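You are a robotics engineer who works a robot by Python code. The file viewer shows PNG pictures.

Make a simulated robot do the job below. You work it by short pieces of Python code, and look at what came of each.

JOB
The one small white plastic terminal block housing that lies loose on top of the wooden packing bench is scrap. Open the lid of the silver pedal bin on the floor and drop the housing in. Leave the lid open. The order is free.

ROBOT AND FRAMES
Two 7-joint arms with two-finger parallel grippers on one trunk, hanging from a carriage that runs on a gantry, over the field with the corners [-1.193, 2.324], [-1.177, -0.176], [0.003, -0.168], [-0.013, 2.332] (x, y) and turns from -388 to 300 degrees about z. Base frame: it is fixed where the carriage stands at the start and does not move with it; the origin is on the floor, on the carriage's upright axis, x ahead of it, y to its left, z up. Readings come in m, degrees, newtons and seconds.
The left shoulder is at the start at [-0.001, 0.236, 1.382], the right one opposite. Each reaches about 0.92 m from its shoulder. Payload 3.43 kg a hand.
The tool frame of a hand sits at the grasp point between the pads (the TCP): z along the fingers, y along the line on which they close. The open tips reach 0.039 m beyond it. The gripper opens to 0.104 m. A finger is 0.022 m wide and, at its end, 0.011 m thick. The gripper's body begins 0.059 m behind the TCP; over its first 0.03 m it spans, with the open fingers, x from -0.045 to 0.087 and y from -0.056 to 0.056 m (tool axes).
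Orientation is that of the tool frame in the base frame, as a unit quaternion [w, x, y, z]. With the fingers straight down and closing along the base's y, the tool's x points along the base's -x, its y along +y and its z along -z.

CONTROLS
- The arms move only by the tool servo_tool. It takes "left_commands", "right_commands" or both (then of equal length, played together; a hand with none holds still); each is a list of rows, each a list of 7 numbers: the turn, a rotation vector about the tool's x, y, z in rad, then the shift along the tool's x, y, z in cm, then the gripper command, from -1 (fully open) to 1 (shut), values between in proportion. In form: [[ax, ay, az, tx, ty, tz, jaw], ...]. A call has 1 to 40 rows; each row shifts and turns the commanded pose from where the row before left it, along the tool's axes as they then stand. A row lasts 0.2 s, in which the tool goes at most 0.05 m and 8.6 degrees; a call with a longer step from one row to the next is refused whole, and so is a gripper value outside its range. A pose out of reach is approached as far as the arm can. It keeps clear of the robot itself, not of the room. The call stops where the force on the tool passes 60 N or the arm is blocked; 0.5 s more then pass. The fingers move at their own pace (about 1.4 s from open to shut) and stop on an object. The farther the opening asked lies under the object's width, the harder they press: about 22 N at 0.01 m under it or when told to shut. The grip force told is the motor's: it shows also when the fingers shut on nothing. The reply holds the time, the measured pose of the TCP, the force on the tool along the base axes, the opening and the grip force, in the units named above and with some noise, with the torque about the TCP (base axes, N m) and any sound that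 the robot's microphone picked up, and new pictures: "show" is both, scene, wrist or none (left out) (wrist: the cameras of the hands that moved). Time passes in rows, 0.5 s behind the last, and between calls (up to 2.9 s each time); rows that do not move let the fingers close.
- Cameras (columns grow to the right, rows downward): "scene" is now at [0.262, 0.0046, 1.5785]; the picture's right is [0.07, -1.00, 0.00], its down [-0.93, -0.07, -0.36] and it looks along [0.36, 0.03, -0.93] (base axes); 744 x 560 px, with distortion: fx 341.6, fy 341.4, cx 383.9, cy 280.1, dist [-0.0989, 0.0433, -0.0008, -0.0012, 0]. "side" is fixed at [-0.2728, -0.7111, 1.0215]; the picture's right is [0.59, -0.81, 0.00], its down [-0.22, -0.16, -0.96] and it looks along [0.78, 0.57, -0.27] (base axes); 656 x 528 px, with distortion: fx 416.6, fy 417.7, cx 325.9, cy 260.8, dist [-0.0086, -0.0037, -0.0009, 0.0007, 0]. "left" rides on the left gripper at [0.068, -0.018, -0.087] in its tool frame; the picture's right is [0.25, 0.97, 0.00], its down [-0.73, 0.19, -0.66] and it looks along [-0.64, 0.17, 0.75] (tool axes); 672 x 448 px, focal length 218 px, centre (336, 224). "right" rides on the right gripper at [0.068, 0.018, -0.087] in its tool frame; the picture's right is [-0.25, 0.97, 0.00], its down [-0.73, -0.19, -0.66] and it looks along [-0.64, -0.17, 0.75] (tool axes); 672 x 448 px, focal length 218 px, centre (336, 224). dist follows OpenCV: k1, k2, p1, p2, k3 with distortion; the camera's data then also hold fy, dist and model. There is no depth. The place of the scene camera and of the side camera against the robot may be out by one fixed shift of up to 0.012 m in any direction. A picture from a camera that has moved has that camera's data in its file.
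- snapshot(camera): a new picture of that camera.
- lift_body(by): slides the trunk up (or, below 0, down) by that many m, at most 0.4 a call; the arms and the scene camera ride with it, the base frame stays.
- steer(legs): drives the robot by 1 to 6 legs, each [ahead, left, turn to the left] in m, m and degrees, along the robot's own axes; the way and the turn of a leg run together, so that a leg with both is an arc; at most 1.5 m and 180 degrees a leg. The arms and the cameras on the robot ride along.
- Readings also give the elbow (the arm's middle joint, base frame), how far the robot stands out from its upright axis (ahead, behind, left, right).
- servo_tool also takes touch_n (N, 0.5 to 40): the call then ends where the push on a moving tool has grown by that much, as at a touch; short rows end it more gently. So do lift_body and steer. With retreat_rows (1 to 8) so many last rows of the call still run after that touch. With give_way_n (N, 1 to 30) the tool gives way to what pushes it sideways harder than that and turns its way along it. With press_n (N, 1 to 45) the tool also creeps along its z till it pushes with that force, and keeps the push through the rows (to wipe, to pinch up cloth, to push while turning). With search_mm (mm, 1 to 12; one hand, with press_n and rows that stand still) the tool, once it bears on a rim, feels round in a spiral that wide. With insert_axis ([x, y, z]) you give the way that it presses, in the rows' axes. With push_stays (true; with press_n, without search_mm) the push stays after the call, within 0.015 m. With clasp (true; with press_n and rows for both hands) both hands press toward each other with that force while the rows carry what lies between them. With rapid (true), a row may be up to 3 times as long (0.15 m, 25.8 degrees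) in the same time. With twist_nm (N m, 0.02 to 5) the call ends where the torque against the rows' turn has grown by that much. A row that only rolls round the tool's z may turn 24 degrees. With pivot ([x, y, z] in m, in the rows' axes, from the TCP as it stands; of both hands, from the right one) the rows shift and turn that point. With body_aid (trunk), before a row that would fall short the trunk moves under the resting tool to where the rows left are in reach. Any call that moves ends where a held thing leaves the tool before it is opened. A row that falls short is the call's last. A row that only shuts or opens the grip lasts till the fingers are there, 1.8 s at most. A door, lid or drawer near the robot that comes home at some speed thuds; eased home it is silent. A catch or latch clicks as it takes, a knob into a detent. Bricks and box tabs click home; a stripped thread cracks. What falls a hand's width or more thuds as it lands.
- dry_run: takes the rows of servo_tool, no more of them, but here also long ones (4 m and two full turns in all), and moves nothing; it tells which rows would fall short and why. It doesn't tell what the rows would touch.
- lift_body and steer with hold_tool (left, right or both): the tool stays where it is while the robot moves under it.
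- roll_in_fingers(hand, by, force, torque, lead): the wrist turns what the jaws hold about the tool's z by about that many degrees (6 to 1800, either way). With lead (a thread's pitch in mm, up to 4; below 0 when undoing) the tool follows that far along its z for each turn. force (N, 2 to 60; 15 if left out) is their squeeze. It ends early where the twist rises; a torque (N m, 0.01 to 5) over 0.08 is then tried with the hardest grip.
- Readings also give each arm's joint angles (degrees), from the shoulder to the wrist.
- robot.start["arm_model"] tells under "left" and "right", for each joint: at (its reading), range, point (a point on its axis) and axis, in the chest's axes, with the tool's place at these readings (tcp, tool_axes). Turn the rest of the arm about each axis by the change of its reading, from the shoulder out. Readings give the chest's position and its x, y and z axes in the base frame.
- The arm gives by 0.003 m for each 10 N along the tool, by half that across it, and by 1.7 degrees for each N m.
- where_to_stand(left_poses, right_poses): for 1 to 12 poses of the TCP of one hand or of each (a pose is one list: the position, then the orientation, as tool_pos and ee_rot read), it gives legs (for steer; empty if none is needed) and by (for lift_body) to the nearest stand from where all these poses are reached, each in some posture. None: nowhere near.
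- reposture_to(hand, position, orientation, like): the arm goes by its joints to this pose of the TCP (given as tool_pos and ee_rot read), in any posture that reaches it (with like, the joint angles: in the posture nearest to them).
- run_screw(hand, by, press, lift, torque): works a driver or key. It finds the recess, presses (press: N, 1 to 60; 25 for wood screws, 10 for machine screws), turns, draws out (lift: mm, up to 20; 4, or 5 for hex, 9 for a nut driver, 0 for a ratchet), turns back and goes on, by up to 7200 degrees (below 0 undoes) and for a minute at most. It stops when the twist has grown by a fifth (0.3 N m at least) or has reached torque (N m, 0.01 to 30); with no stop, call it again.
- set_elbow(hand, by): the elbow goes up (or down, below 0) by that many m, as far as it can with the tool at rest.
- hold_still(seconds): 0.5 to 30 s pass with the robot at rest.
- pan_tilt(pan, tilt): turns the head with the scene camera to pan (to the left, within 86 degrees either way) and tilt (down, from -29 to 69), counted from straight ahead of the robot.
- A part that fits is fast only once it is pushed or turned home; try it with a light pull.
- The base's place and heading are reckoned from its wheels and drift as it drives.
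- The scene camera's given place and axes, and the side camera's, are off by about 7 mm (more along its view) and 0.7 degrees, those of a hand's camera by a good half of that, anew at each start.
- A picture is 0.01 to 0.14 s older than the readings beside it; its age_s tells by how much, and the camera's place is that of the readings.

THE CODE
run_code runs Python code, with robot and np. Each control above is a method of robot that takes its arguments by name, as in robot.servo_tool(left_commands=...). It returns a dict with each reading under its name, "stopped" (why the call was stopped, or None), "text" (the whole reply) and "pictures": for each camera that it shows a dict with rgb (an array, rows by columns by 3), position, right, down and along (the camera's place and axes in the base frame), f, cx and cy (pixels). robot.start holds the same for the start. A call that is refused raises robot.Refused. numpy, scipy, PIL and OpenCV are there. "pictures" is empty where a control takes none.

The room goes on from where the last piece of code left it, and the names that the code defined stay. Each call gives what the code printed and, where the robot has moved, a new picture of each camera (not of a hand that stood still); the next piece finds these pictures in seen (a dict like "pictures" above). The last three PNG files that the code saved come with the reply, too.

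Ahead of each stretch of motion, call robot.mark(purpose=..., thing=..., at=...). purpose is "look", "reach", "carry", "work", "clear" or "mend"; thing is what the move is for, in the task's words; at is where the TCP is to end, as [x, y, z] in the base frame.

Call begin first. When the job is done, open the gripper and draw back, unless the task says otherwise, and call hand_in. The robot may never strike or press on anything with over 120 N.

Request:
begin()

```text
The code runs in /workdir/runs/start0.
time: 0.0
left_tool_pos: [0.452, 0.1479, 1.0842]
left_ee_rot: [0.0, 0.0, 1.0, 0.0]
left_ft_force: [-0.3, 0.2, -0.3]
left_wrist_torque: [-0.02, 0.0, 0.0]
left_finger_gap: 0.1041
left_grasp_force: 0.1
left_joint angles: [-11.0, -13.6, 65.5, 66.2, 105.9, 163.8, 116.9]
left_elbow: [0.1097, 0.2167, 1.1554]
right_tool_pos: [0.487, -0.3535, 1.1885]
right_ee_rot: [0.0, 0.0, 1.0, 0.0]
right_ft_force: [0.2, 0.0, 0.0]
right_wrist_torque: [0.02, -0.01, 0.02]
right_finger_gap: 0.104
right_grasp_force: 0.1
right_joint angles: [13.5, -3.0, 93.6, 27.4, 105.9, 163.8, 92.4]
right_elbow: [0.1477, -0.2742, 1.258]
trunk travel left (down, up): [-0.395, 0.245]
robot x, y, heading: [-0.0011, 0.0013, 0.0]
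stands out: [0.539, 0.119, 0.319, 0.419]
chest position: [-0.0002, 0.0, 1.3819]
chest axes: [[1.0, 0.0, 0.0], [0.0, 1.0, 0.0], [0.0, 0.0, 1.0]]
head pan, tilt: [4.2, 68.8]
at 0 s; pictures: scene, right, left, side
```

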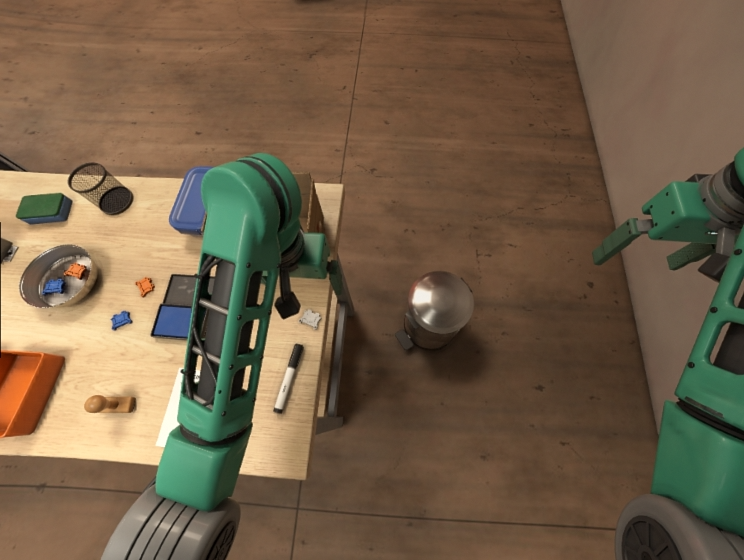

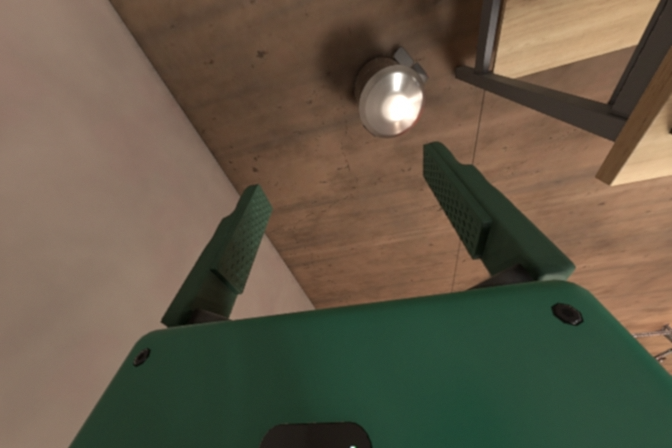

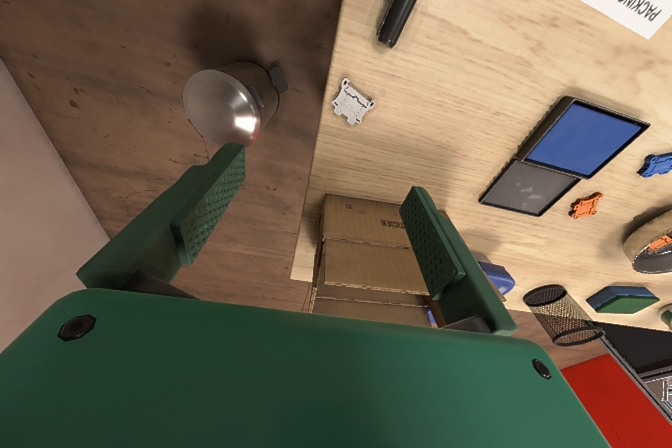

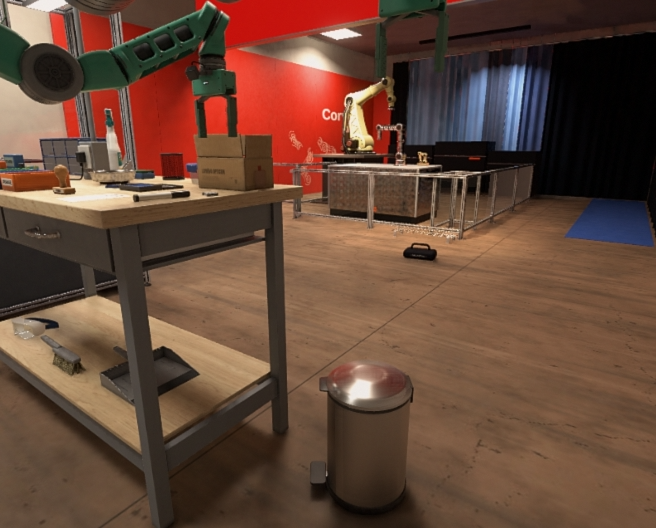

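```python
from PIL import Image
import cv2, json
print(robot.start.keys())
for k,v in robot.start.items():
    if k not in('pictures','text'): print(k, v)
P0=robot.start['pictures']
for k,v in P0.items():
    print(k,{a:(b if a!='rgb' else b.shape) for a,b in v.items()})
def crop(p,box,s,name):
    im=Image.fromarray(p['rgb'] if isinstance(p,dict) else p).crop(box)
    im=im.resize((im.width*s,im.height*s),Image.LANCZOS); im.save(name)
crop(P0['side'],(280,330,450,528),5,'a.png')
crop(P0['scene'],(270,250,500,380),5,'b.png')
crop(P0['left'],(160,20,420,180),4,'c.png')
```

```text
dict_keys(['stopped', 'text', 'time', 'left_tool_pos', 'left_ee_rot', 'left_ft_force', 'left_wrist_torque', 'left_finger_gap', 'left_grasp_force', 'left_joint angles', 'left_elbow', 'right_tool_pos', 'right_ee_rot', 'right_ft_force', 'right_wrist_torque', 'right_finger_gap', 'right_grasp_force', 'right_joint angles', 'right_elbow', 'trunk travel left (down, up)', 'robot x, y, heading', 'stands out', 'chest position', 'chest axes', 'head pan, tilt', 'pictures', 'arm_model'])
stopped None
time 0.0
left_tool_pos [0.452, 0.1479, 1.0842]
left_ee_rot [0.0, 0.0, 1.0, 0.0]
left_ft_force [-0.3, 0.2, -0.3]
left_wrist_torque [-0.02, 0.0, 0.0]
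left_finger_gap 0.1041
left_grasp_force 0.1
left_joint angles [-11.0, -13.6, 65.5, 66.2, 105.9, 163.8, 116.9]
left_elbow [0.1097, 0.2167, 1.1554]
right_tool_pos [0.487, -0.3535, 1.1885]
right_ee_rot [0.0, 0.0, 1.0, 0.0]
right_ft_force [0.2, 0.0, 0.0]
right_wrist_torque [0.02, -0.01, 0.02]
right_finger_gap 0.104
right_grasp_force 0.1
right_joint angles [13.5, -3.0, 93.6, 27.4, 105.9, 163.8, 92.4]
right_elbow [0.1477, -0.2742, 1.258]
trunk travel left (down, up) [-0.395, 0.245]
robot x, y, heading [-0.0011, 0.0013, 0.0]
stands out [0.539, 0.119, 0.319, 0.419]
chest position [-0.0002, 0.0, 1.3819]
chest axes [[1.0, 0.0, 0.0], [0.0, 1.0, 0.0], [0.0, 0.0, 1.0]]
head pan, tilt [4.2, 68.8]
arm_model {'left': {'at': [-10.96, -13.65, 65.48, 66.19, 105.9, 163.78, 116.85], 'range': [[-107.0, 107.0], [-66.0, 124.0], [-26.0, 95.0], [2.0, 147.0], [-164.0, 164.0], [-164.0, 164.0], [-172.0, 172.0]], 'point': [[0.0, 0.2359, 0.1028], [0.0, 0.2359, 0.0], [-0.0375, 0.2432, -0.1571], [0.1101, 0.2146, -0.2276], [0.2319, 0.191, -0.2041], [0.4538, 0.148, -0.0837], [0.4538, 0.148, -0.1537]], 'axis': [[0.0, 0.0, 1.0], [-0.1901, -0.9818, 0.0], [-0.1901, -0.9818, 0.0], [-0.1901, -0.9818, 0.0], [-0.8667, 0.1678, -0.4698], [-0.7725, 0.3912, 0.5002], [0.0, 0.0, 1.0]], 'slides': [False, False, False, False, False, False, False], 'tcp': [0.4538, 0.1481, -0.2982], 'tool_axes': [[-1.0, 0.0001, 0.0], [0.0001, 1.0, 0.0], [0.0, 0.0, -1.0]]}, 'right': {'at': [13.48, -3.01, 93.64, 27.4, 105.87, 163.81, 92.4], 'range': [[-107.0, 107.0], [-66.0, 124.0], [-26.0, 95.0], [2.0, 147.0], [-164.0, 164.0], [-164.0, 164.0], [-172.0, 172.0]], 'point': [[0.0, -0.2359, 0.1028], [0.0, -0.2359, 0.0], [-0.0083, -0.2339, -0.1615], [0.1486, -0.2715, -0.1222], [0.2692, -0.3004, -0.0987], [0.489, -0.3531, 0.0217], [0.489, -0.3531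, -0.0483]], 'axis': [[0.0, 0.0, -1.0], [-0.233, -0.9725, 0.0], [-0.233, -0.9725, 0.0], [-0.233, -0.9725, 0.0], [0.8584, -0.2057, 0.4699], [0.8652, 0.0362, -0.5002], [0.0, 0.0, -1.0]], 'slides': [False, False, False, False, False, False, False], 'tcp': [0.489, -0.3531, -0.1928], 'tool_axes': [[-1.0, 0.0, 0.0], [0.0, 1.0, 0.0], [0.0, 0.0, -1.0]]}}
scene {'position': array([0.262 , 0.0046, 1.5785]), 'right': array([ 0.0731, -0.9973,  0.    ]), 'down': array([-0.9295, -0.0681, -0.3624]), 'along': array([ 0.3614,  0.0265, -0.932 ]), 'f': 341.6, 'cx': 383.9, 'cy': 280.1, 'fy': 341.4, 'dist': array([-0.0989,  0.0433, -0.0008, -0.0012,  0.    ]), 'model': 'radial', 'age_s': 0.033, 'rgb': (560, 744, 3)}
right {'position': array([ 0.4193, -0.3359,  1.2757]), 'right': array([ 2.533e-01,  9.674e-01, -2.000e-04]), 'down': array([ 0.7291, -0.1908,  0.6573]), 'along': array([ 0.6359, -0.1667, -0.7536]), 'f': 217.5, 'cx': 336.0, 'cy': 224.0, 'age_s': 0.019, 'rgb': (448, 672, 3)}
left {'position': array([0.3833, 0.1311, 1.1697]), 'right': array([-2.528e-01,  9.675e-01, -2.000e-04]), 'down': array([0.7292, 0.1907, 0.6572]), 'along': array([ 0.636 ,  0.1661, -0.7536]), 'f': 217.5, 'cx': 336.0, 'cy': 224.0, 'age_s': 0.032, 'rgb': (448, 672, 3)}
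side {'position': array([-0.2728, -0.7111,  1.0215]), 'right': array([ 0.5905, -0.807 ,  0.    ]), 'down': array([-0.2155, -0.1577, -0.9637]), 'along': array([ 0.7777,  0.5691, -0.267 ]), 'f': 416.6, 'cx': 325.9, 'cy': 260.8, 'fy': 417.7, 'dist': array([-0.0086, -0.0037, -0.0009,  0.0007,  0.    ]), 'model': 'radial', 'age_s': 0.026, 'rgb': (528, 656, 3)}
at 0 s; pictures: a.png, b.png, c.png
```

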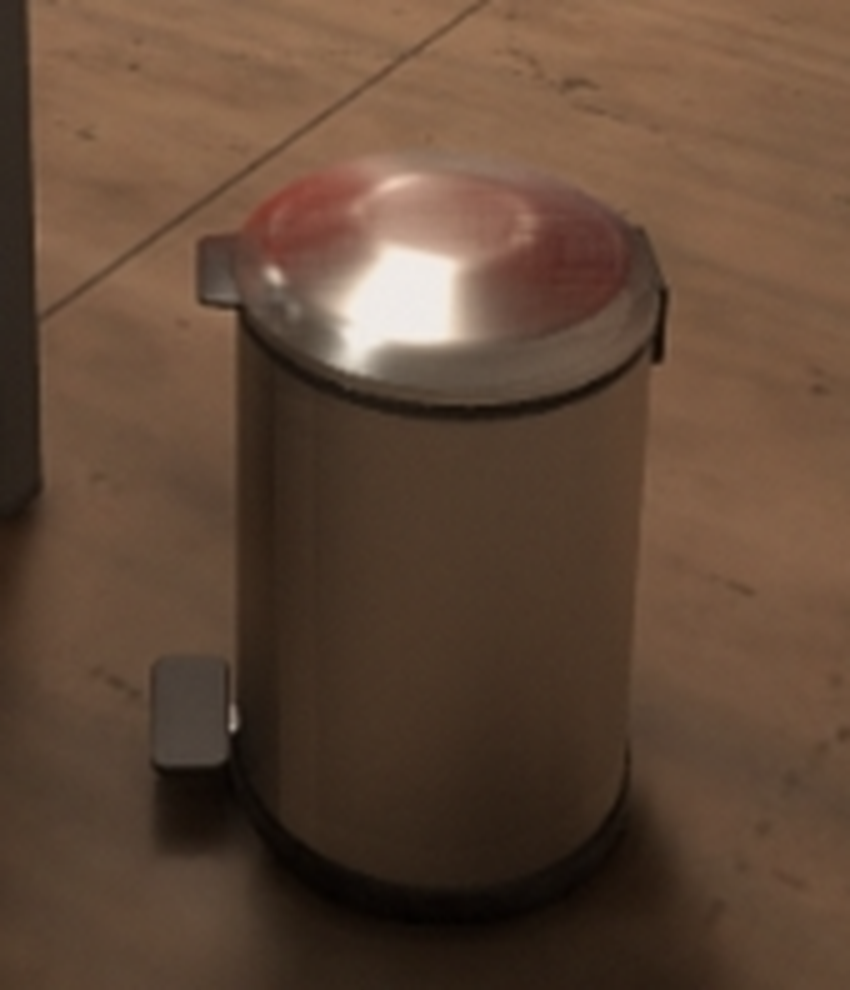

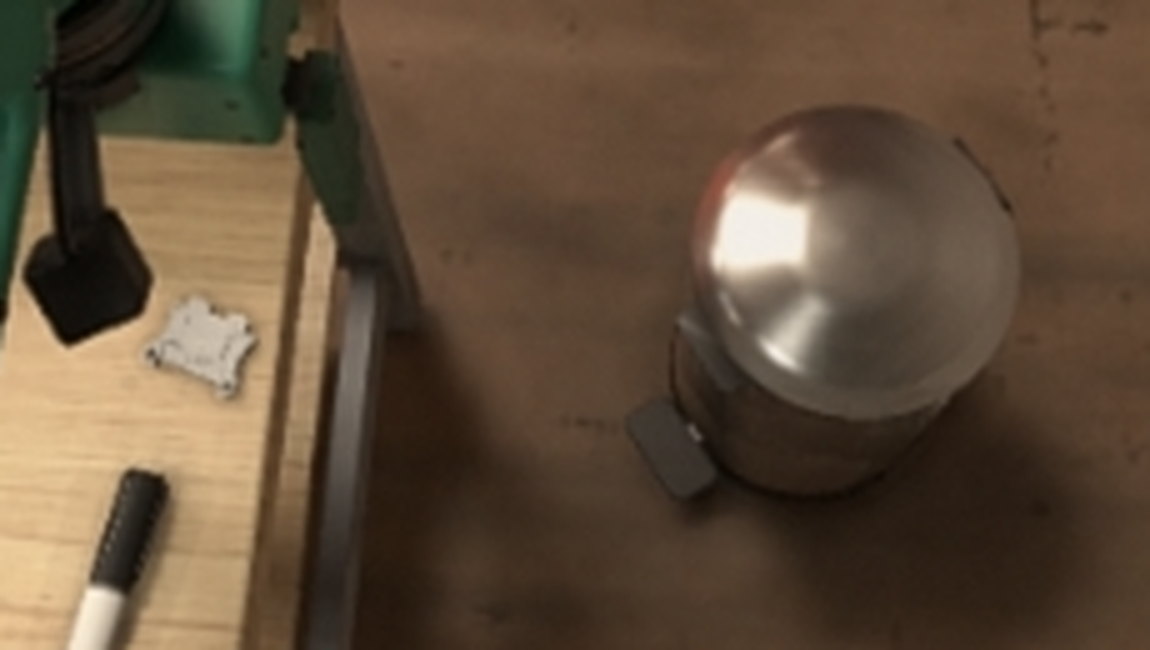

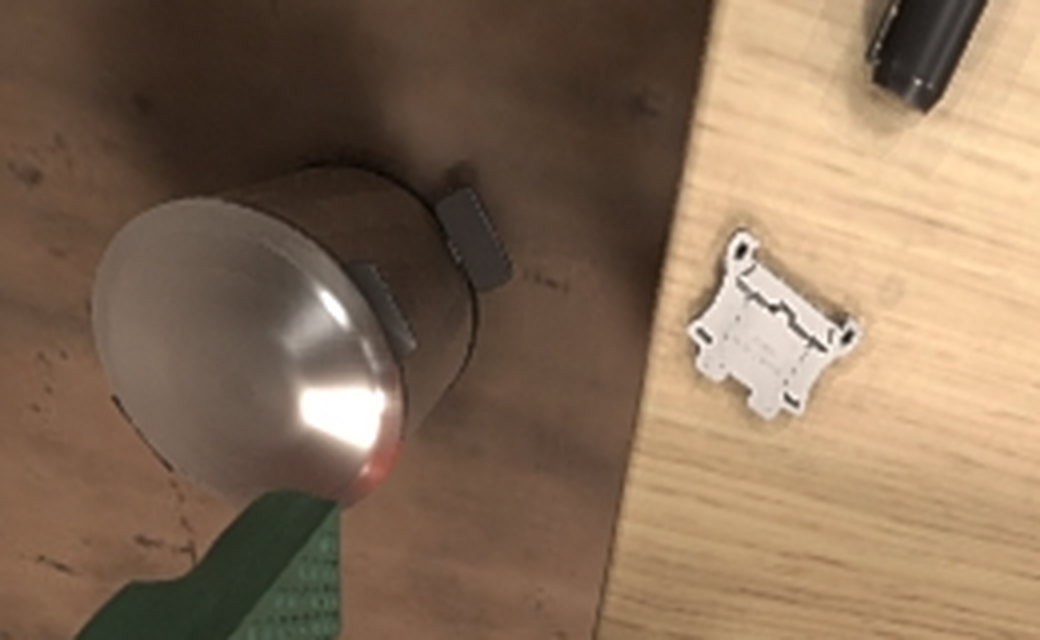

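```python
def ray(p,u,v):
    fy=p.get('fy',p['f'])
    if 'dist' in p:
        K=np.array([[p['f'],0,p['cx']],[0,fy,p['cy']],[0,0,1]])
        x,y=cv2.undistortPointsIter(np.array([[[u,v]]],float),K,np.array(p['dist'],float),None,None,(3,50,1e-9))[0,0]
    else:
        x,y=(u-p['cx'])/p['f'],(v-p['cy'])/fy
    d=np.array(p['along'])+x*np.array(p['right'])+y*np.array(p['down'])
    return np.array(p['position']),d/np.linalg.norm(d)
def proj(p,X):
    X=np.atleast_2d(np.array(X,float))-p['position']
    z=X@p['along']; x=X@p['right']/z; y=X@p['down']/z
    if 'dist' in p:
        k1,k2,p1,p2,k3=p['dist']; r2=x*x+y*y; g=1+k1*r2+k2*r2**2+k3*r2**3
        x,y=x*g+2*p1*x*y+p2*(r2+2*x*x), y*g+p1*(r2+2*y*y)+2*p2*x*y
    return np.stack([p['f']*x+p['cx'],p.get('fy',p['f'])*y+p['cy']],1)
def tri(obs):
    A=np.zeros((3,3));b=np.zeros(3)
    for p,u,v in obs:
        o,d=ray(p,u,v); M=np.eye(3)-np.outer(d,d); A+=M;b+=M@o
    X=np.linalg.solve(A,b)
    return X,[np.round(proj(p,X)[0]-(u,v),1) for p,u,v in obs]
def onz(p,u,v,z):
    o,d=ray(p,u,v); return o+d*(z-o[2])/d[2]
np.set_printoptions(precision=4,suppress=True)
S,D,L,Rr=P0['scene'],P0['side'],P0['left'],P0['right']
def cv(box,s,x,y): return (box[0]+(x+.5)/s-.5, box[1]+(y+.5)/s-.5)
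a=lambda x,y:cv((280,330),5,x,y); b=lambda x,y:cv((270,250),5,x,y); c=lambda x,y:cv((160,20),4,x,y)
print('pedal',tri([(D,*a(190,712)),(S,*b(672,447)),(L,*c(474,238))]))
print('tab A',tri([(D,*a(200,238)),(S,*b(680,320)),(L,*c(415,348))]))
print('tab B',tri([(D,*a(200,302)),(S,*b(727,394)),(L,*c(374,264))]))
print('housing',tri([(D,209,193),(S,*b(203,345)),(L,*c(770,330))]))
print('housing',tri([(S,*b(203,345)),(L,*c(770,330))]))
crop(P0['right'],(340,30,450,150),8,'a.png')
crop(P0['side'],(100,130,320,240),5,'b.png')
crop(P0['side'],(310,350,425,425),9,'c.png')
```

```text
pedal (array([ 0.5784, -0.0659,  0.051 ]), [array([ 2.6, -1.2]), array([ 0.6, -0.4]), array([ 2.1, -1.9])])
tab A (array([ 0.6108, -0.0513,  0.3615]), [array([ 2.7, -1.4]), array([ 0.3, -0.8]), array([ 2.3, -2.9])])
tab B (array([ 0.5594, -0.088 ,  0.3575]), [array([ 2.3, -1.1]), array([ 0.1, -1.1]), array([ 1.8, -3. ])])
housing (array([0.4278, 0.1671, 0.9034]), [array([ 2.8, -0.4]), array([0.2, 0.4]), array([ 5.7, -3.8])])
housing (array([0.4257, 0.1608, 0.9268]), [array([ 0.8, -1.3]), array([ 2.1, -2.7])])
at 0 s; pictures: a.png, b.png, c.png
```

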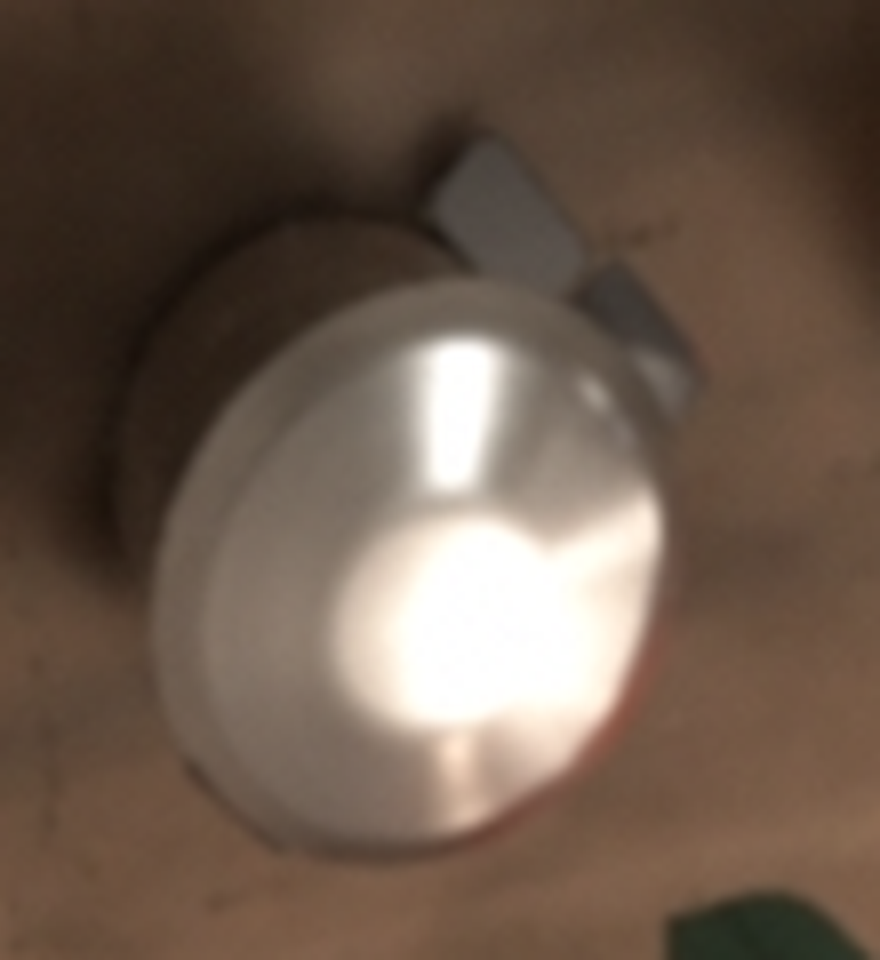

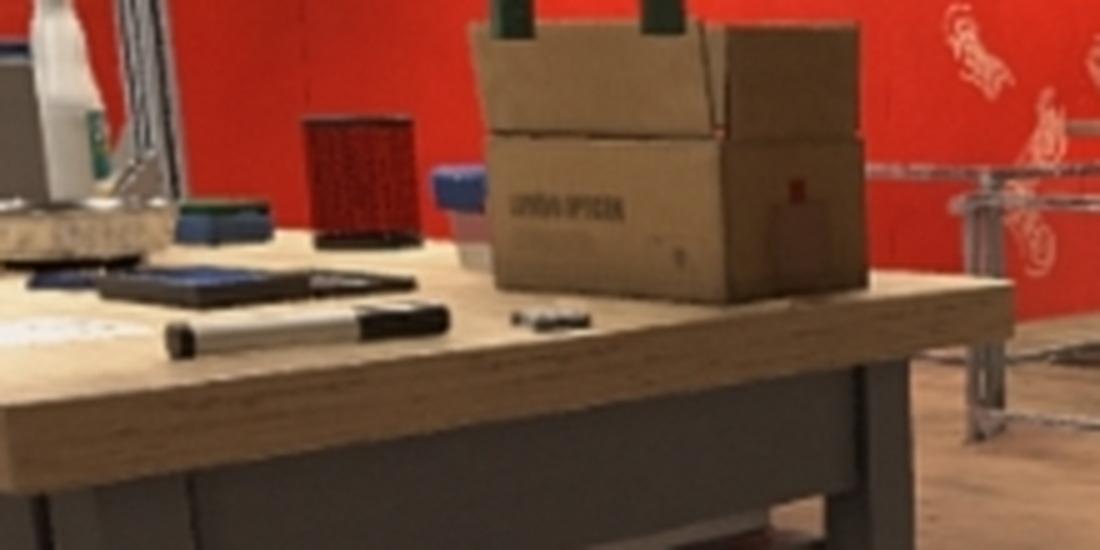

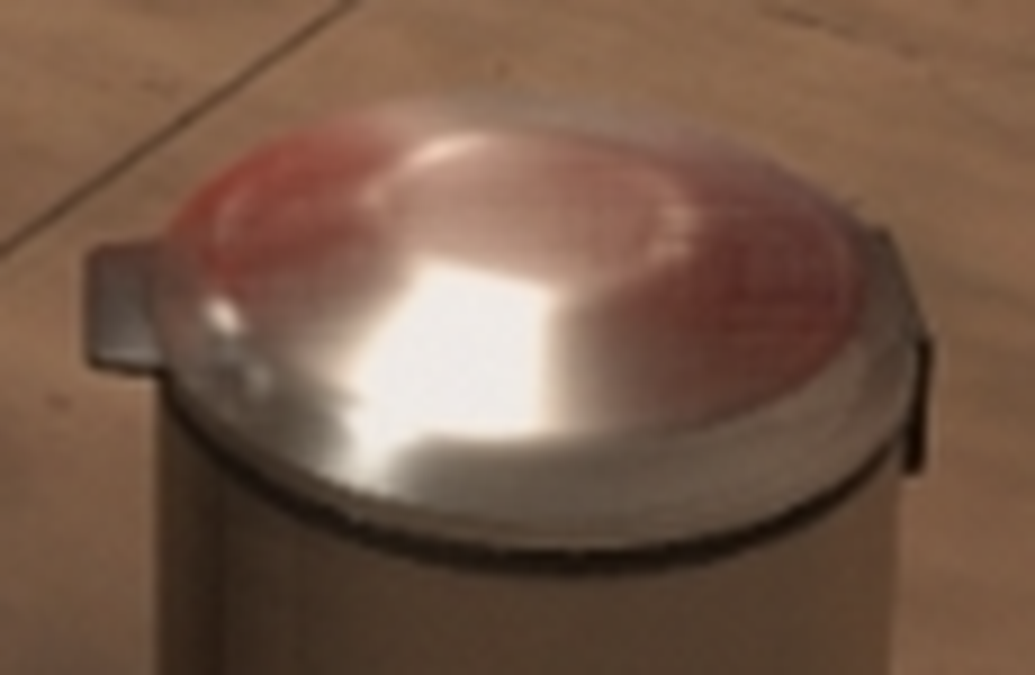

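```python
def grid(p,box,s,name,step=10,pts=None,gamma=1.0):
    from PIL import ImageDraw
    rgb=p['rgb'] if isinstance(p,dict) else p
    rgb=(255*(rgb/255.)**gamma).astype(np.uint8)
    im=Image.fromarray(rgb).crop(box); im=im.resize((im.width*s,im.height*s),Image.BICUBIC)
    d=ImageDraw.Draw(im)
    for u in range((box[0]//step+1)*step,box[2],step):
        x=(u-box[0]+.5)*s; d.line([(x,0),(x,6)],fill=(255,255,0)); d.text((x-8,7),str(u),fill=(255,255,0))
    for v in range((box[1]//step+1)*step,box[3],step):
        y=(v-box[1]+.5)*s; d.line([(0,y),(6,y)],fill=(255,255,0)); d.text((8,y-5),str(v),fill=(255,255,0))
    if pts is not None:
        for u,v in pts:
            x=(u-box[0]+.5)*s;y=(v-box[1]+.5)*s; d.ellipse([x-1.5,y-1.5,x+1.5,y+1.5],fill=(0,255,255))
    im.save(name)
grid(S,(240,160,380,490),4,'a.png')
grid(L,(270,0,520,330),4,'b.png')
grid(Rr,(440,0,672,210),4,'c.png')
for nm,(u,v) in dict(c1=(343,184),c2=(307,480),c3=(0,455),c4=(0,170)).items(): print(nm,onz(S,u,v,0.9))
for u,v in [(560,0),(600,160),(660,440)]: print('wall',onz(S,u,v,0))
```

```text
c1 [0.7663 0.1405 0.9   ]
c2 [0.1326 0.1325 0.9   ]
c3 [0.1276 0.7026 0.9   ]
c4 [0.7554 1.0304 0.9   ]
wall [ 3.352  -1.1725  0.    ]
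wall [ 1.7463 -1.1983  0.    ]
wall [ 0.2069 -1.2222  0.    ]
at 0 s; pictures: a.png, b.png, c.png
```

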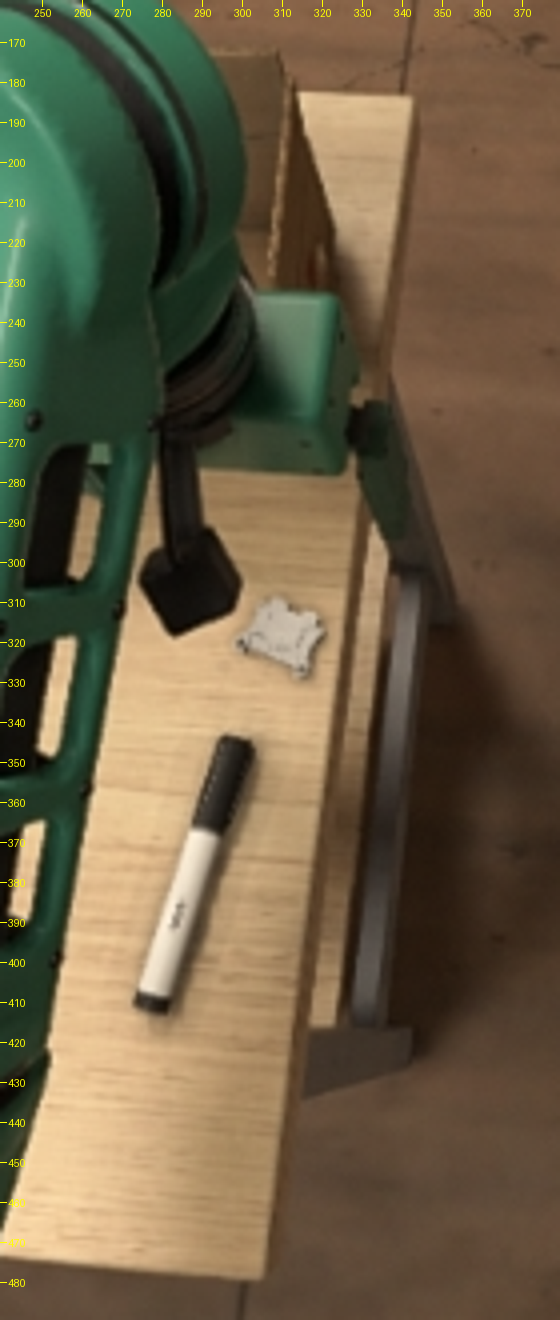

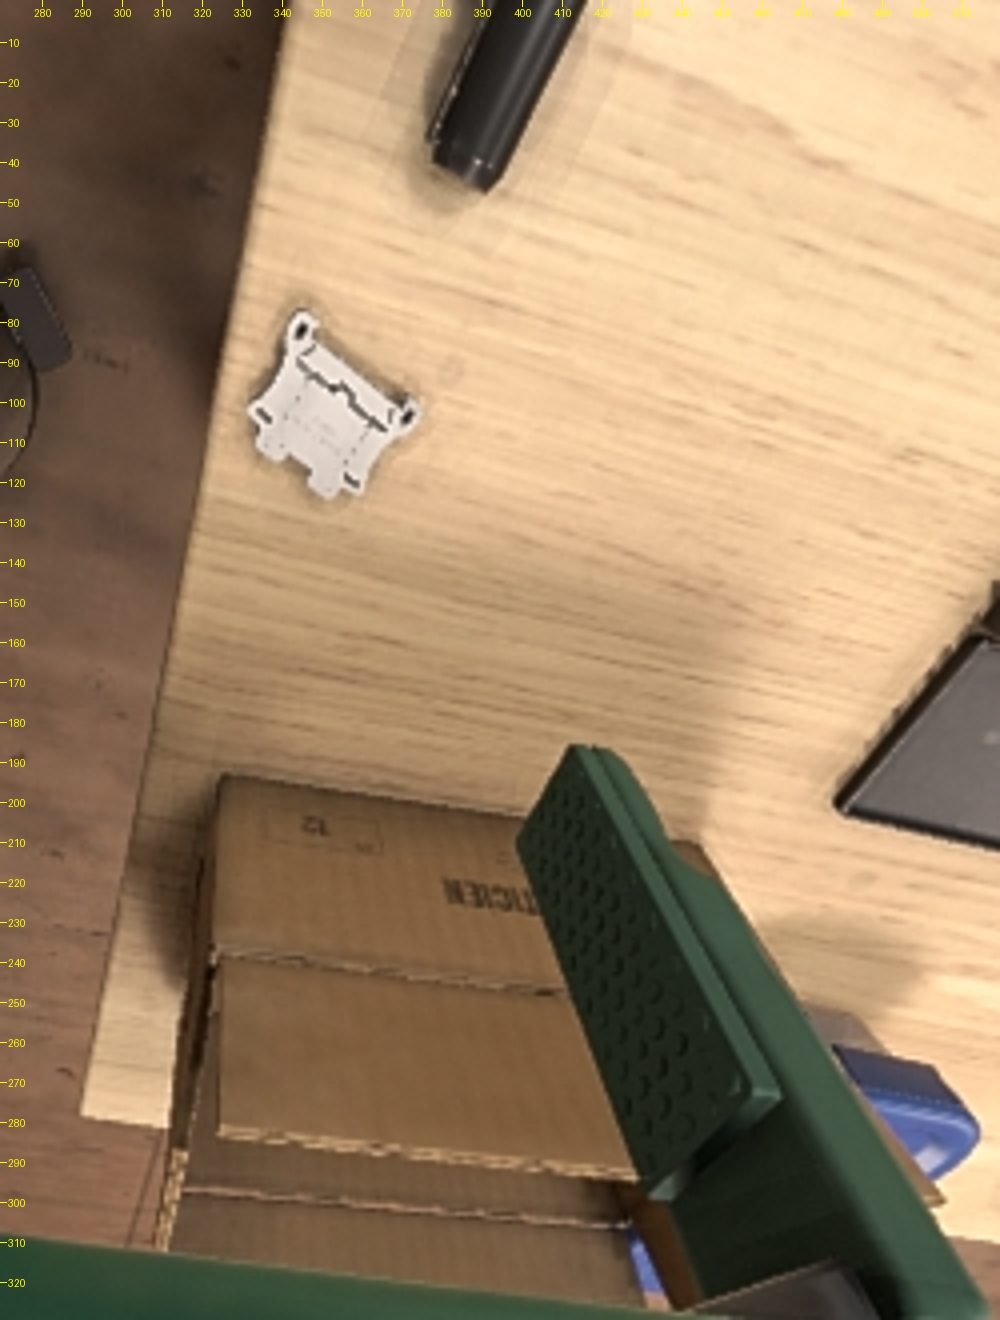

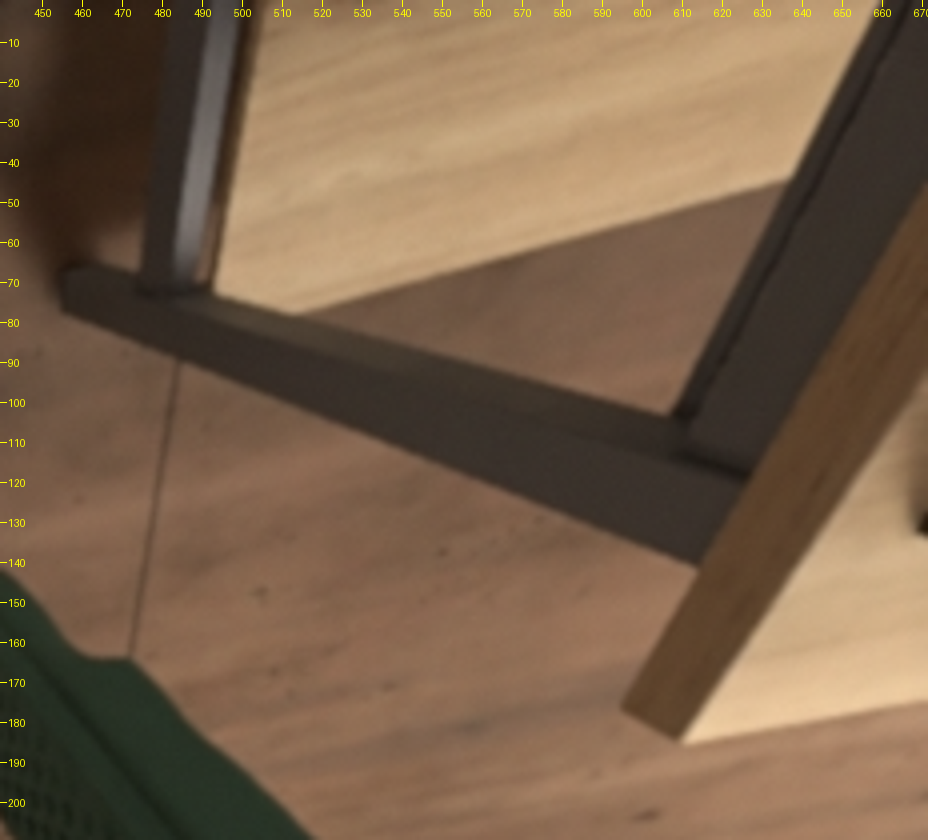

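```python
from scipy.optimize import least_squares
from scipy.spatial.transform import Rotation as Rot
grid(D,(185,55,460,215),4,'a.png',gamma=0.7)
grid(S,(395,262,485,355),10,'b.png',gamma=0.7)
grid(L,(175,50,295,155),8,'c.png',gamma=0.7)
```

```text
at 0 s; pictures: a.png, b.png, c.png
```

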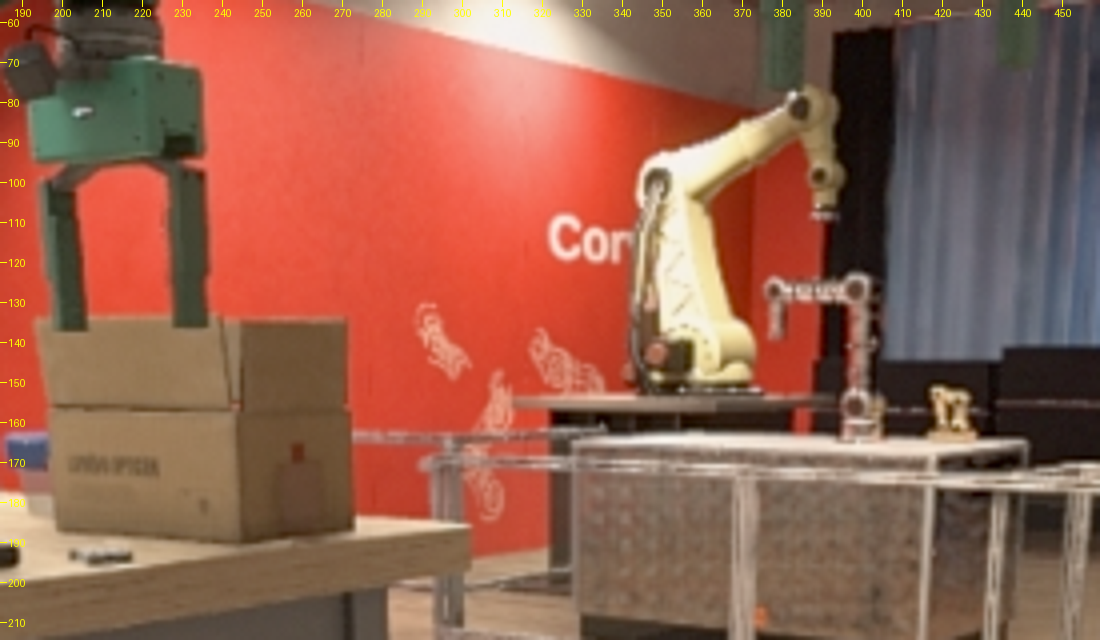

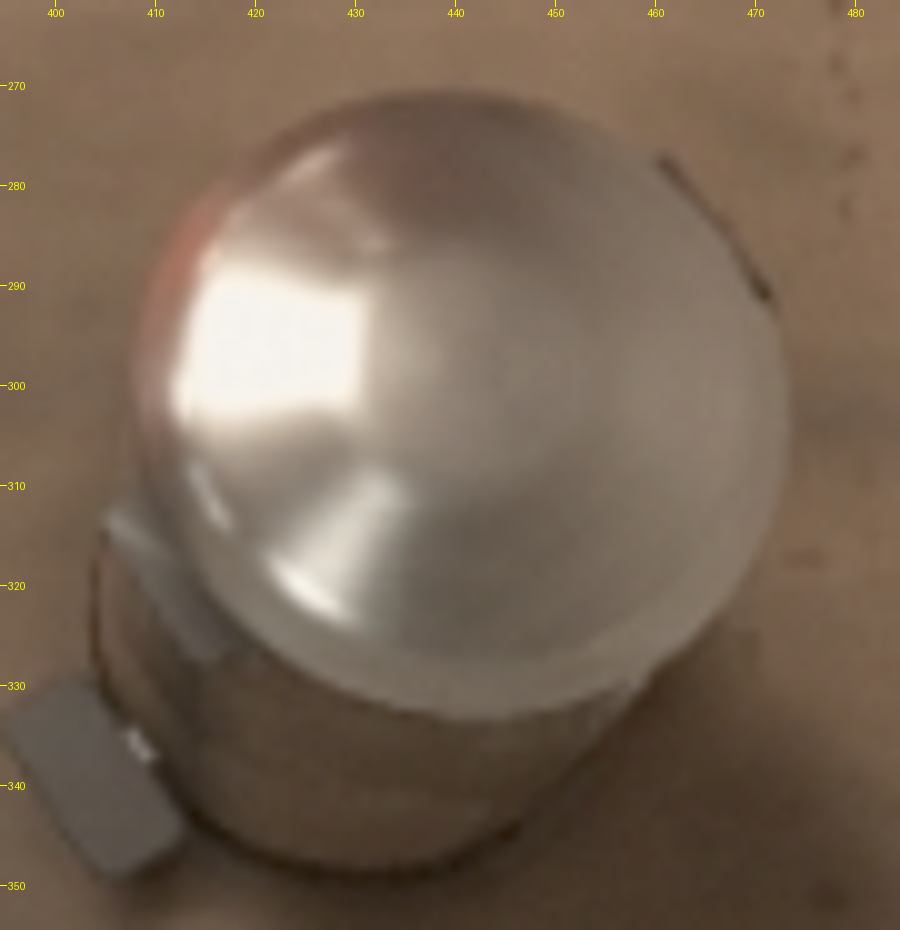

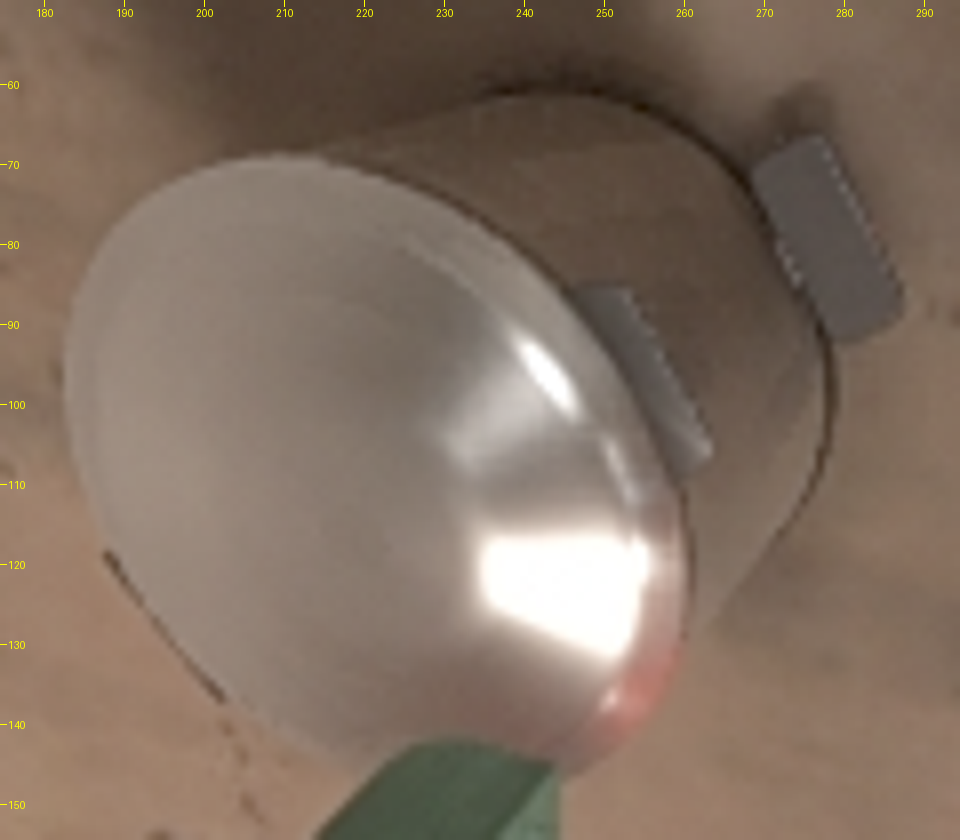

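```python
def corr(p,x):
    q=dict(p); Rm=Rot.from_rotvec(x[:3]).as_matrix()
    for k in('right','down','along'): q[k]=Rm@p[k]
    q['position']=p['position']+x[3:6]; return q
cams={'S':S,'D':D,'L':L,'R':Rr}
F={
'tfar':dict(S=(342.5,183.5),L=(289.5,278),R=(609.8,185),D=(302,185.5)),
'tnear':dict(S=(305.3,479),D=(101,211)),
'box':dict(L=(325,193),D=(244.5,189.7)),
'pedal':dict(S=(403.9,339.4),L=(278,79.2),R=(403.3,56.4),D=(317.6,472)),
'tabA':dict(S=(404.6,313.6),L=(264,106),R=(428,76.5),D=(319.2,377)),
'tabB':dict(S=(414.5,328.6),L=(252.7,84.8),R=(417,61.8),D=(319.3,389.8)),
'hinA':dict(S=(461,277),L=(202.2,137.2),R=(375,135.8),D=(408.3,375.2)),
'hinB':dict(S=(471.3,291.5),L=(187.7,118.6),R=(363,125),D=(413,387.3)),
'hous':dict(S=(310,318.3),L=(352,102.5),D=(209.3,192.6)),
'foot':dict(S=(354,316),R=(456,66),D=(278,432.5)),
}
known=[('D',(0.452,0.1479+0.0575,1.0842-0.039),(202,137)),('D',(0.452,0.1479-0.0575,1.0842-0.039),(232,136)),
       ('D',(0.487,-0.3535+0.0575,1.1885-0.039),(380.5,77)),('D',(0.487,-0.3535-0.0575,1.1885-0.039),(439,72)),
       ('S',(0.487,-0.3535+0.0575,1.1885-0.039),(596,259))]
names=list(F); X0=[tri([(cams[c],*uv) for c,uv in F[n].items()])[0] for n in names]
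sig={'S':(0.012,0.008),'D':(0.012,0.008),'L':(0.007,0.003),'R':(0.007,0.003)}
def res(x):
    cs={c:corr(cams[c],x[6*i:6*i+6]) for i,c in enumerate(cams)}
    r=[]
    for i,c in enumerate(cams): r+=list(x[6*i:6*i+3]/sig[c][0])+list(x[6*i+3:6*i+6]/sig[c][1])
    X=x[24:].reshape(-1,3)
    for n,Xn in zip(names,X):
        for c,uv in F[n].items(): r+=list((proj(cs[c],Xn)[0]-uv)/0.7)
    for c,Xk,uv in known: r+=list((proj(cs[c],Xk)[0]-uv)/(1.0 if c=='D' else 3))
    g=dict(zip(names,X))
    r+=[(g['tfar'][2]-g['tnear'][2])/.001,(g['tfar'][2]-g['box'][2])/.001,g['foot'][2]/.003,(g['tabA'][2]-g['tabB'][2])/.001,(g['hinA'][2]-g['hinB'][2])/.001]
    return np.array(r)
sol=least_squares(res,np.r_[np.zeros(24),np.ravel(X0)],loss='soft_l1')
print(sol.cost)
CS={c:corr(cams[c],sol.x[6*i:6*i+6]) for i,c in enumerate(cams)}
for i,c in enumerate(cams): print(c,np.degrees(sol.x[6*i:6*i+3]),sol.x[6*i+3:6*i+6])
G=dict(zip(names,sol.x[24:].reshape(-1,3)))
for n in names: print(n,G[n],{c:np.round(proj(CS[c],G[n])[0]-uv,1) for c,uv in F[n].items()})
for c,Xk,uv in known: print(c,proj(CS[c],Xk)[0]-uv)
grid(L,(325,70,385,130),16,'a.png',step=5)
```

```text
13.192954037422329
S [ 0.2718 -0.2918  0.0093] [-0.0021 -0.0081  0.0094]
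D [-0.197   0.1552 -0.5592] [-0.0027 -0.0022  0.0065]
L [0.4097 0.2904 0.1041] [0.0005 0.0021 0.0001]
R [-0.2053 -0.6571  0.258 ] [-0.0011 -0.0001  0.0013]
tfar [0.7805 0.1389 0.8983] {'S': array([ 0.5, -0.2]), 'L': array([0. , 0.1]), 'R': array([ 0.1, -0.1]), 'D': array([-0.2, -0.3])}
tnear [0.1334 0.133  0.8981] {'S': array([ 0., -0.]), 'D': array([-0.1, -0.1])}
box [0.5559 0.1643 0.8988] {'L': array([ 0.2, -0.1]), 'D': array([0.4, 1. ])}
pedal [ 0.5841 -0.0653  0.0373] {'S': array([0.1, 0.3]), 'L': array([ 0.2, -0.2]), 'R': array([-0.2,  0.8]), 'D': array([-0.2, -0.1])}
tabA [ 0.6187 -0.0499  0.3503] {'S': array([ 0. , -0.2]), 'L': array([0.1, 0.1]), 'R': array([ 0.2, -0.4]), 'D': array([0.4, 0.3])}
tabB [ 0.5652 -0.0885  0.3502] {'S': array([-0.2, -0.7]), 'L': array([-0.2, -0. ]), 'R': array([-0.1, -0.5]), 'D': array([ 0.1, -0.1])}
hinA [ 0.7796 -0.2632  0.3544] {'S': array([0.2, 0.1]), 'L': array([ 0., -0.]), 'R': array([-0.4,  0.4]), 'D': array([-0.5, -0.2])}
hinB [ 0.7242 -0.3032  0.3545] {'S': array([ 0.3, -0.4]), 'L': array([ 0., -0.]), 'R': array([-0.1,  0.2]), 'D': array([-0.6,  0.4])}
hous [0.4322 0.166  0.9047] {'S': array([-0.2,  0.4]), 'L': array([-0.1,  0.1]), 'D': array([ 0.1, -0. ])}
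foot [0.6862 0.1859 0.0013] {'S': array([-1.5,  0.5]), 'R': array([0.2, 0.1]), 'D': array([1.5, 0.3])}
D [-0.3956 -0.7849]
D [-0.0499 -0.2303]
D [0.3951 0.2319]
D [-0.2563 -0.4345]
S [-0.0526  0.4051]
at 0 s; pictures: a.png
```

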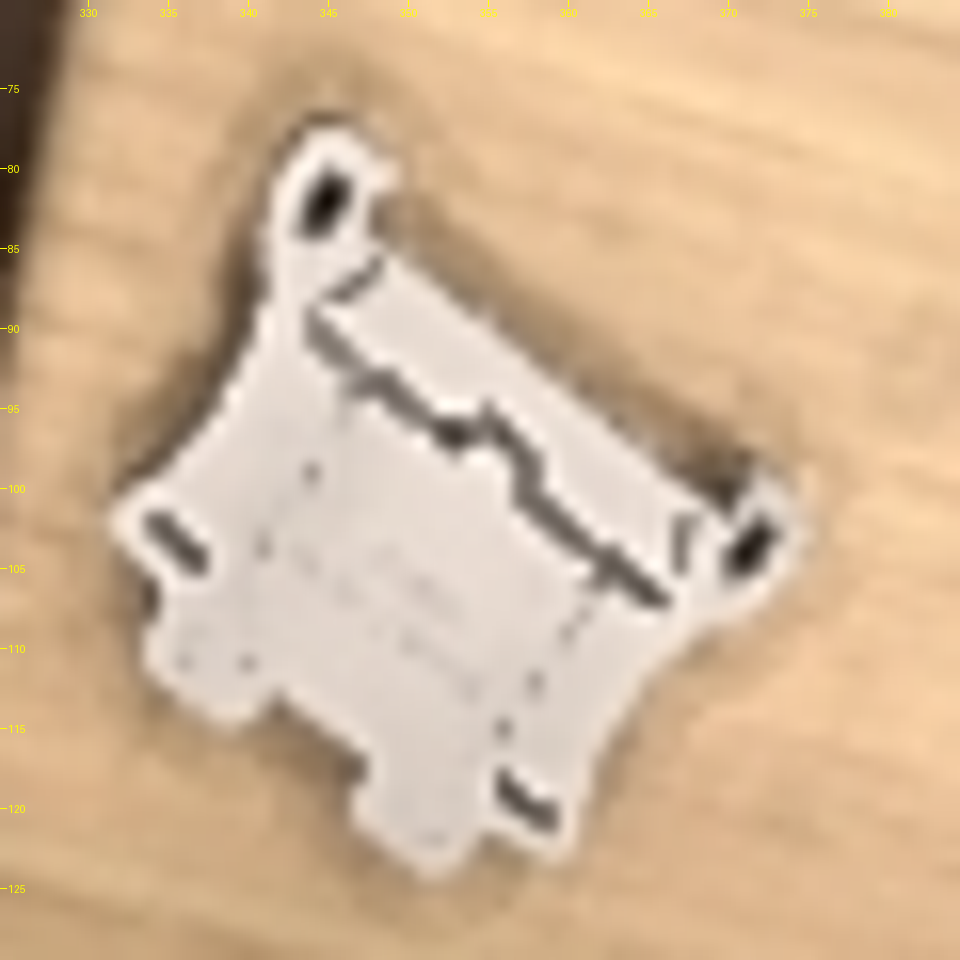

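```python
def ortho(p,c,half,z,name,n=800,marks=(),gamma=1):
    t=np.linspace(half,-half,n); X,Y=np.meshgrid(c[0]+t,c[1]+t,indexing='ij')
    uv=proj(p,np.c_[X.ravel(),Y.ravel(),np.full(n*n,z)]).astype(np.float32)
    im=cv2.remap(p['rgb'],uv[:,0].reshape(n,n),uv[:,1].reshape(n,n),cv2.INTER_CUBIC)
    im=(255*(im/255.)**gamma).astype(np.uint8)
    st=0.01 if half<0.08 else 0.05
    for k in range(int(np.ceil((c[0]-half)/st)),int((c[0]+half)/st)+1):
        r=int((c[0]+half-k*st)/(2*half)*(n-1)); cv2.line(im,(0,r),(10,r),(255,0,0),1); cv2.putText(im,'%.2f'%(k*st),(12,r+4),0,.4,(255,0,0))
    for k in range(int(np.ceil((c[1]-half)/st)),int(np.floor((c[1]+half)/st))+1):
        r=int((c[1]+half-k*st)/(2*half)*(n-1)); cv2.line(im,(r,0),(r,10),(255,0,0),1); cv2.putText(im,'%.2f'%(k*st),(r-14,22),0,.4,(255,0,0))
    for m in marks:
        cv2.circle(im,(int((c[1]+half-m[1])/(2*half)*(n-1)),int((c[0]+half-m[0])/(2*half)*(n-1))),2,(0,255,0),-1)
    Image.fromarray(im).save(name)
ortho(CS['L'],(0.43,0.166),0.06,0.905,'a.png')
ortho(CS['S'],(0.43,0.166),0.06,0.905,'b.png')
for nm,uv in dict(f1=(342,80),f2=(375,103),s1=(331.5,102),s2=(360,122.5),t1=(336,114),t2=(351,124),b1=(349,85),b2=(368,101),w1=(340,92),w2=(364.5,112.5)).items(): print(nm,onz(CS['L'],*uv,0.905))
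pts=[(440,270.5),(473.5,302),(442,333.2),(407.5,298),(417,280),(464,325),(421,326),(458,276)]
W=np.array([onz(CS['S'],*p,0.352) for p in pts])
s=least_squares(lambda x:np.hypot(W[:,0]-x[0],W[:,1]-x[1])-x[2],[.67,-.17,.11]); print(s.x,s.fun)
ortho(CS['S'],(0.67,-0.17),0.2,0.351,'c.png',marks=[G['tabA'],G['tabB'],G['hinA'],G['hinB']],gamma=.7)
```

```text
f1 [0.415 0.15  0.905]
f2 [0.4261 0.1904 0.905 ]
s1 [0.4372 0.1444 0.905 ]
s2 [0.4492 0.1811 0.905 ]
t1 [0.4475 0.1522 0.905 ]
t2 [0.4534 0.1716 0.905 ]
b1 [0.4173 0.1582 0.905 ]
b2 [0.4262 0.1824 0.905 ]
w1 [0.4258 0.1508 0.905 ]
w2 [0.438  0.1826 0.905 ]
[ 0.677  -0.1849  0.1255] [ 0.0005  0.     -0.0003  0.0019 -0.0026 -0.0006  0.0003  0.0008]
at 0 s; pictures: a.png, b.png, c.png
```

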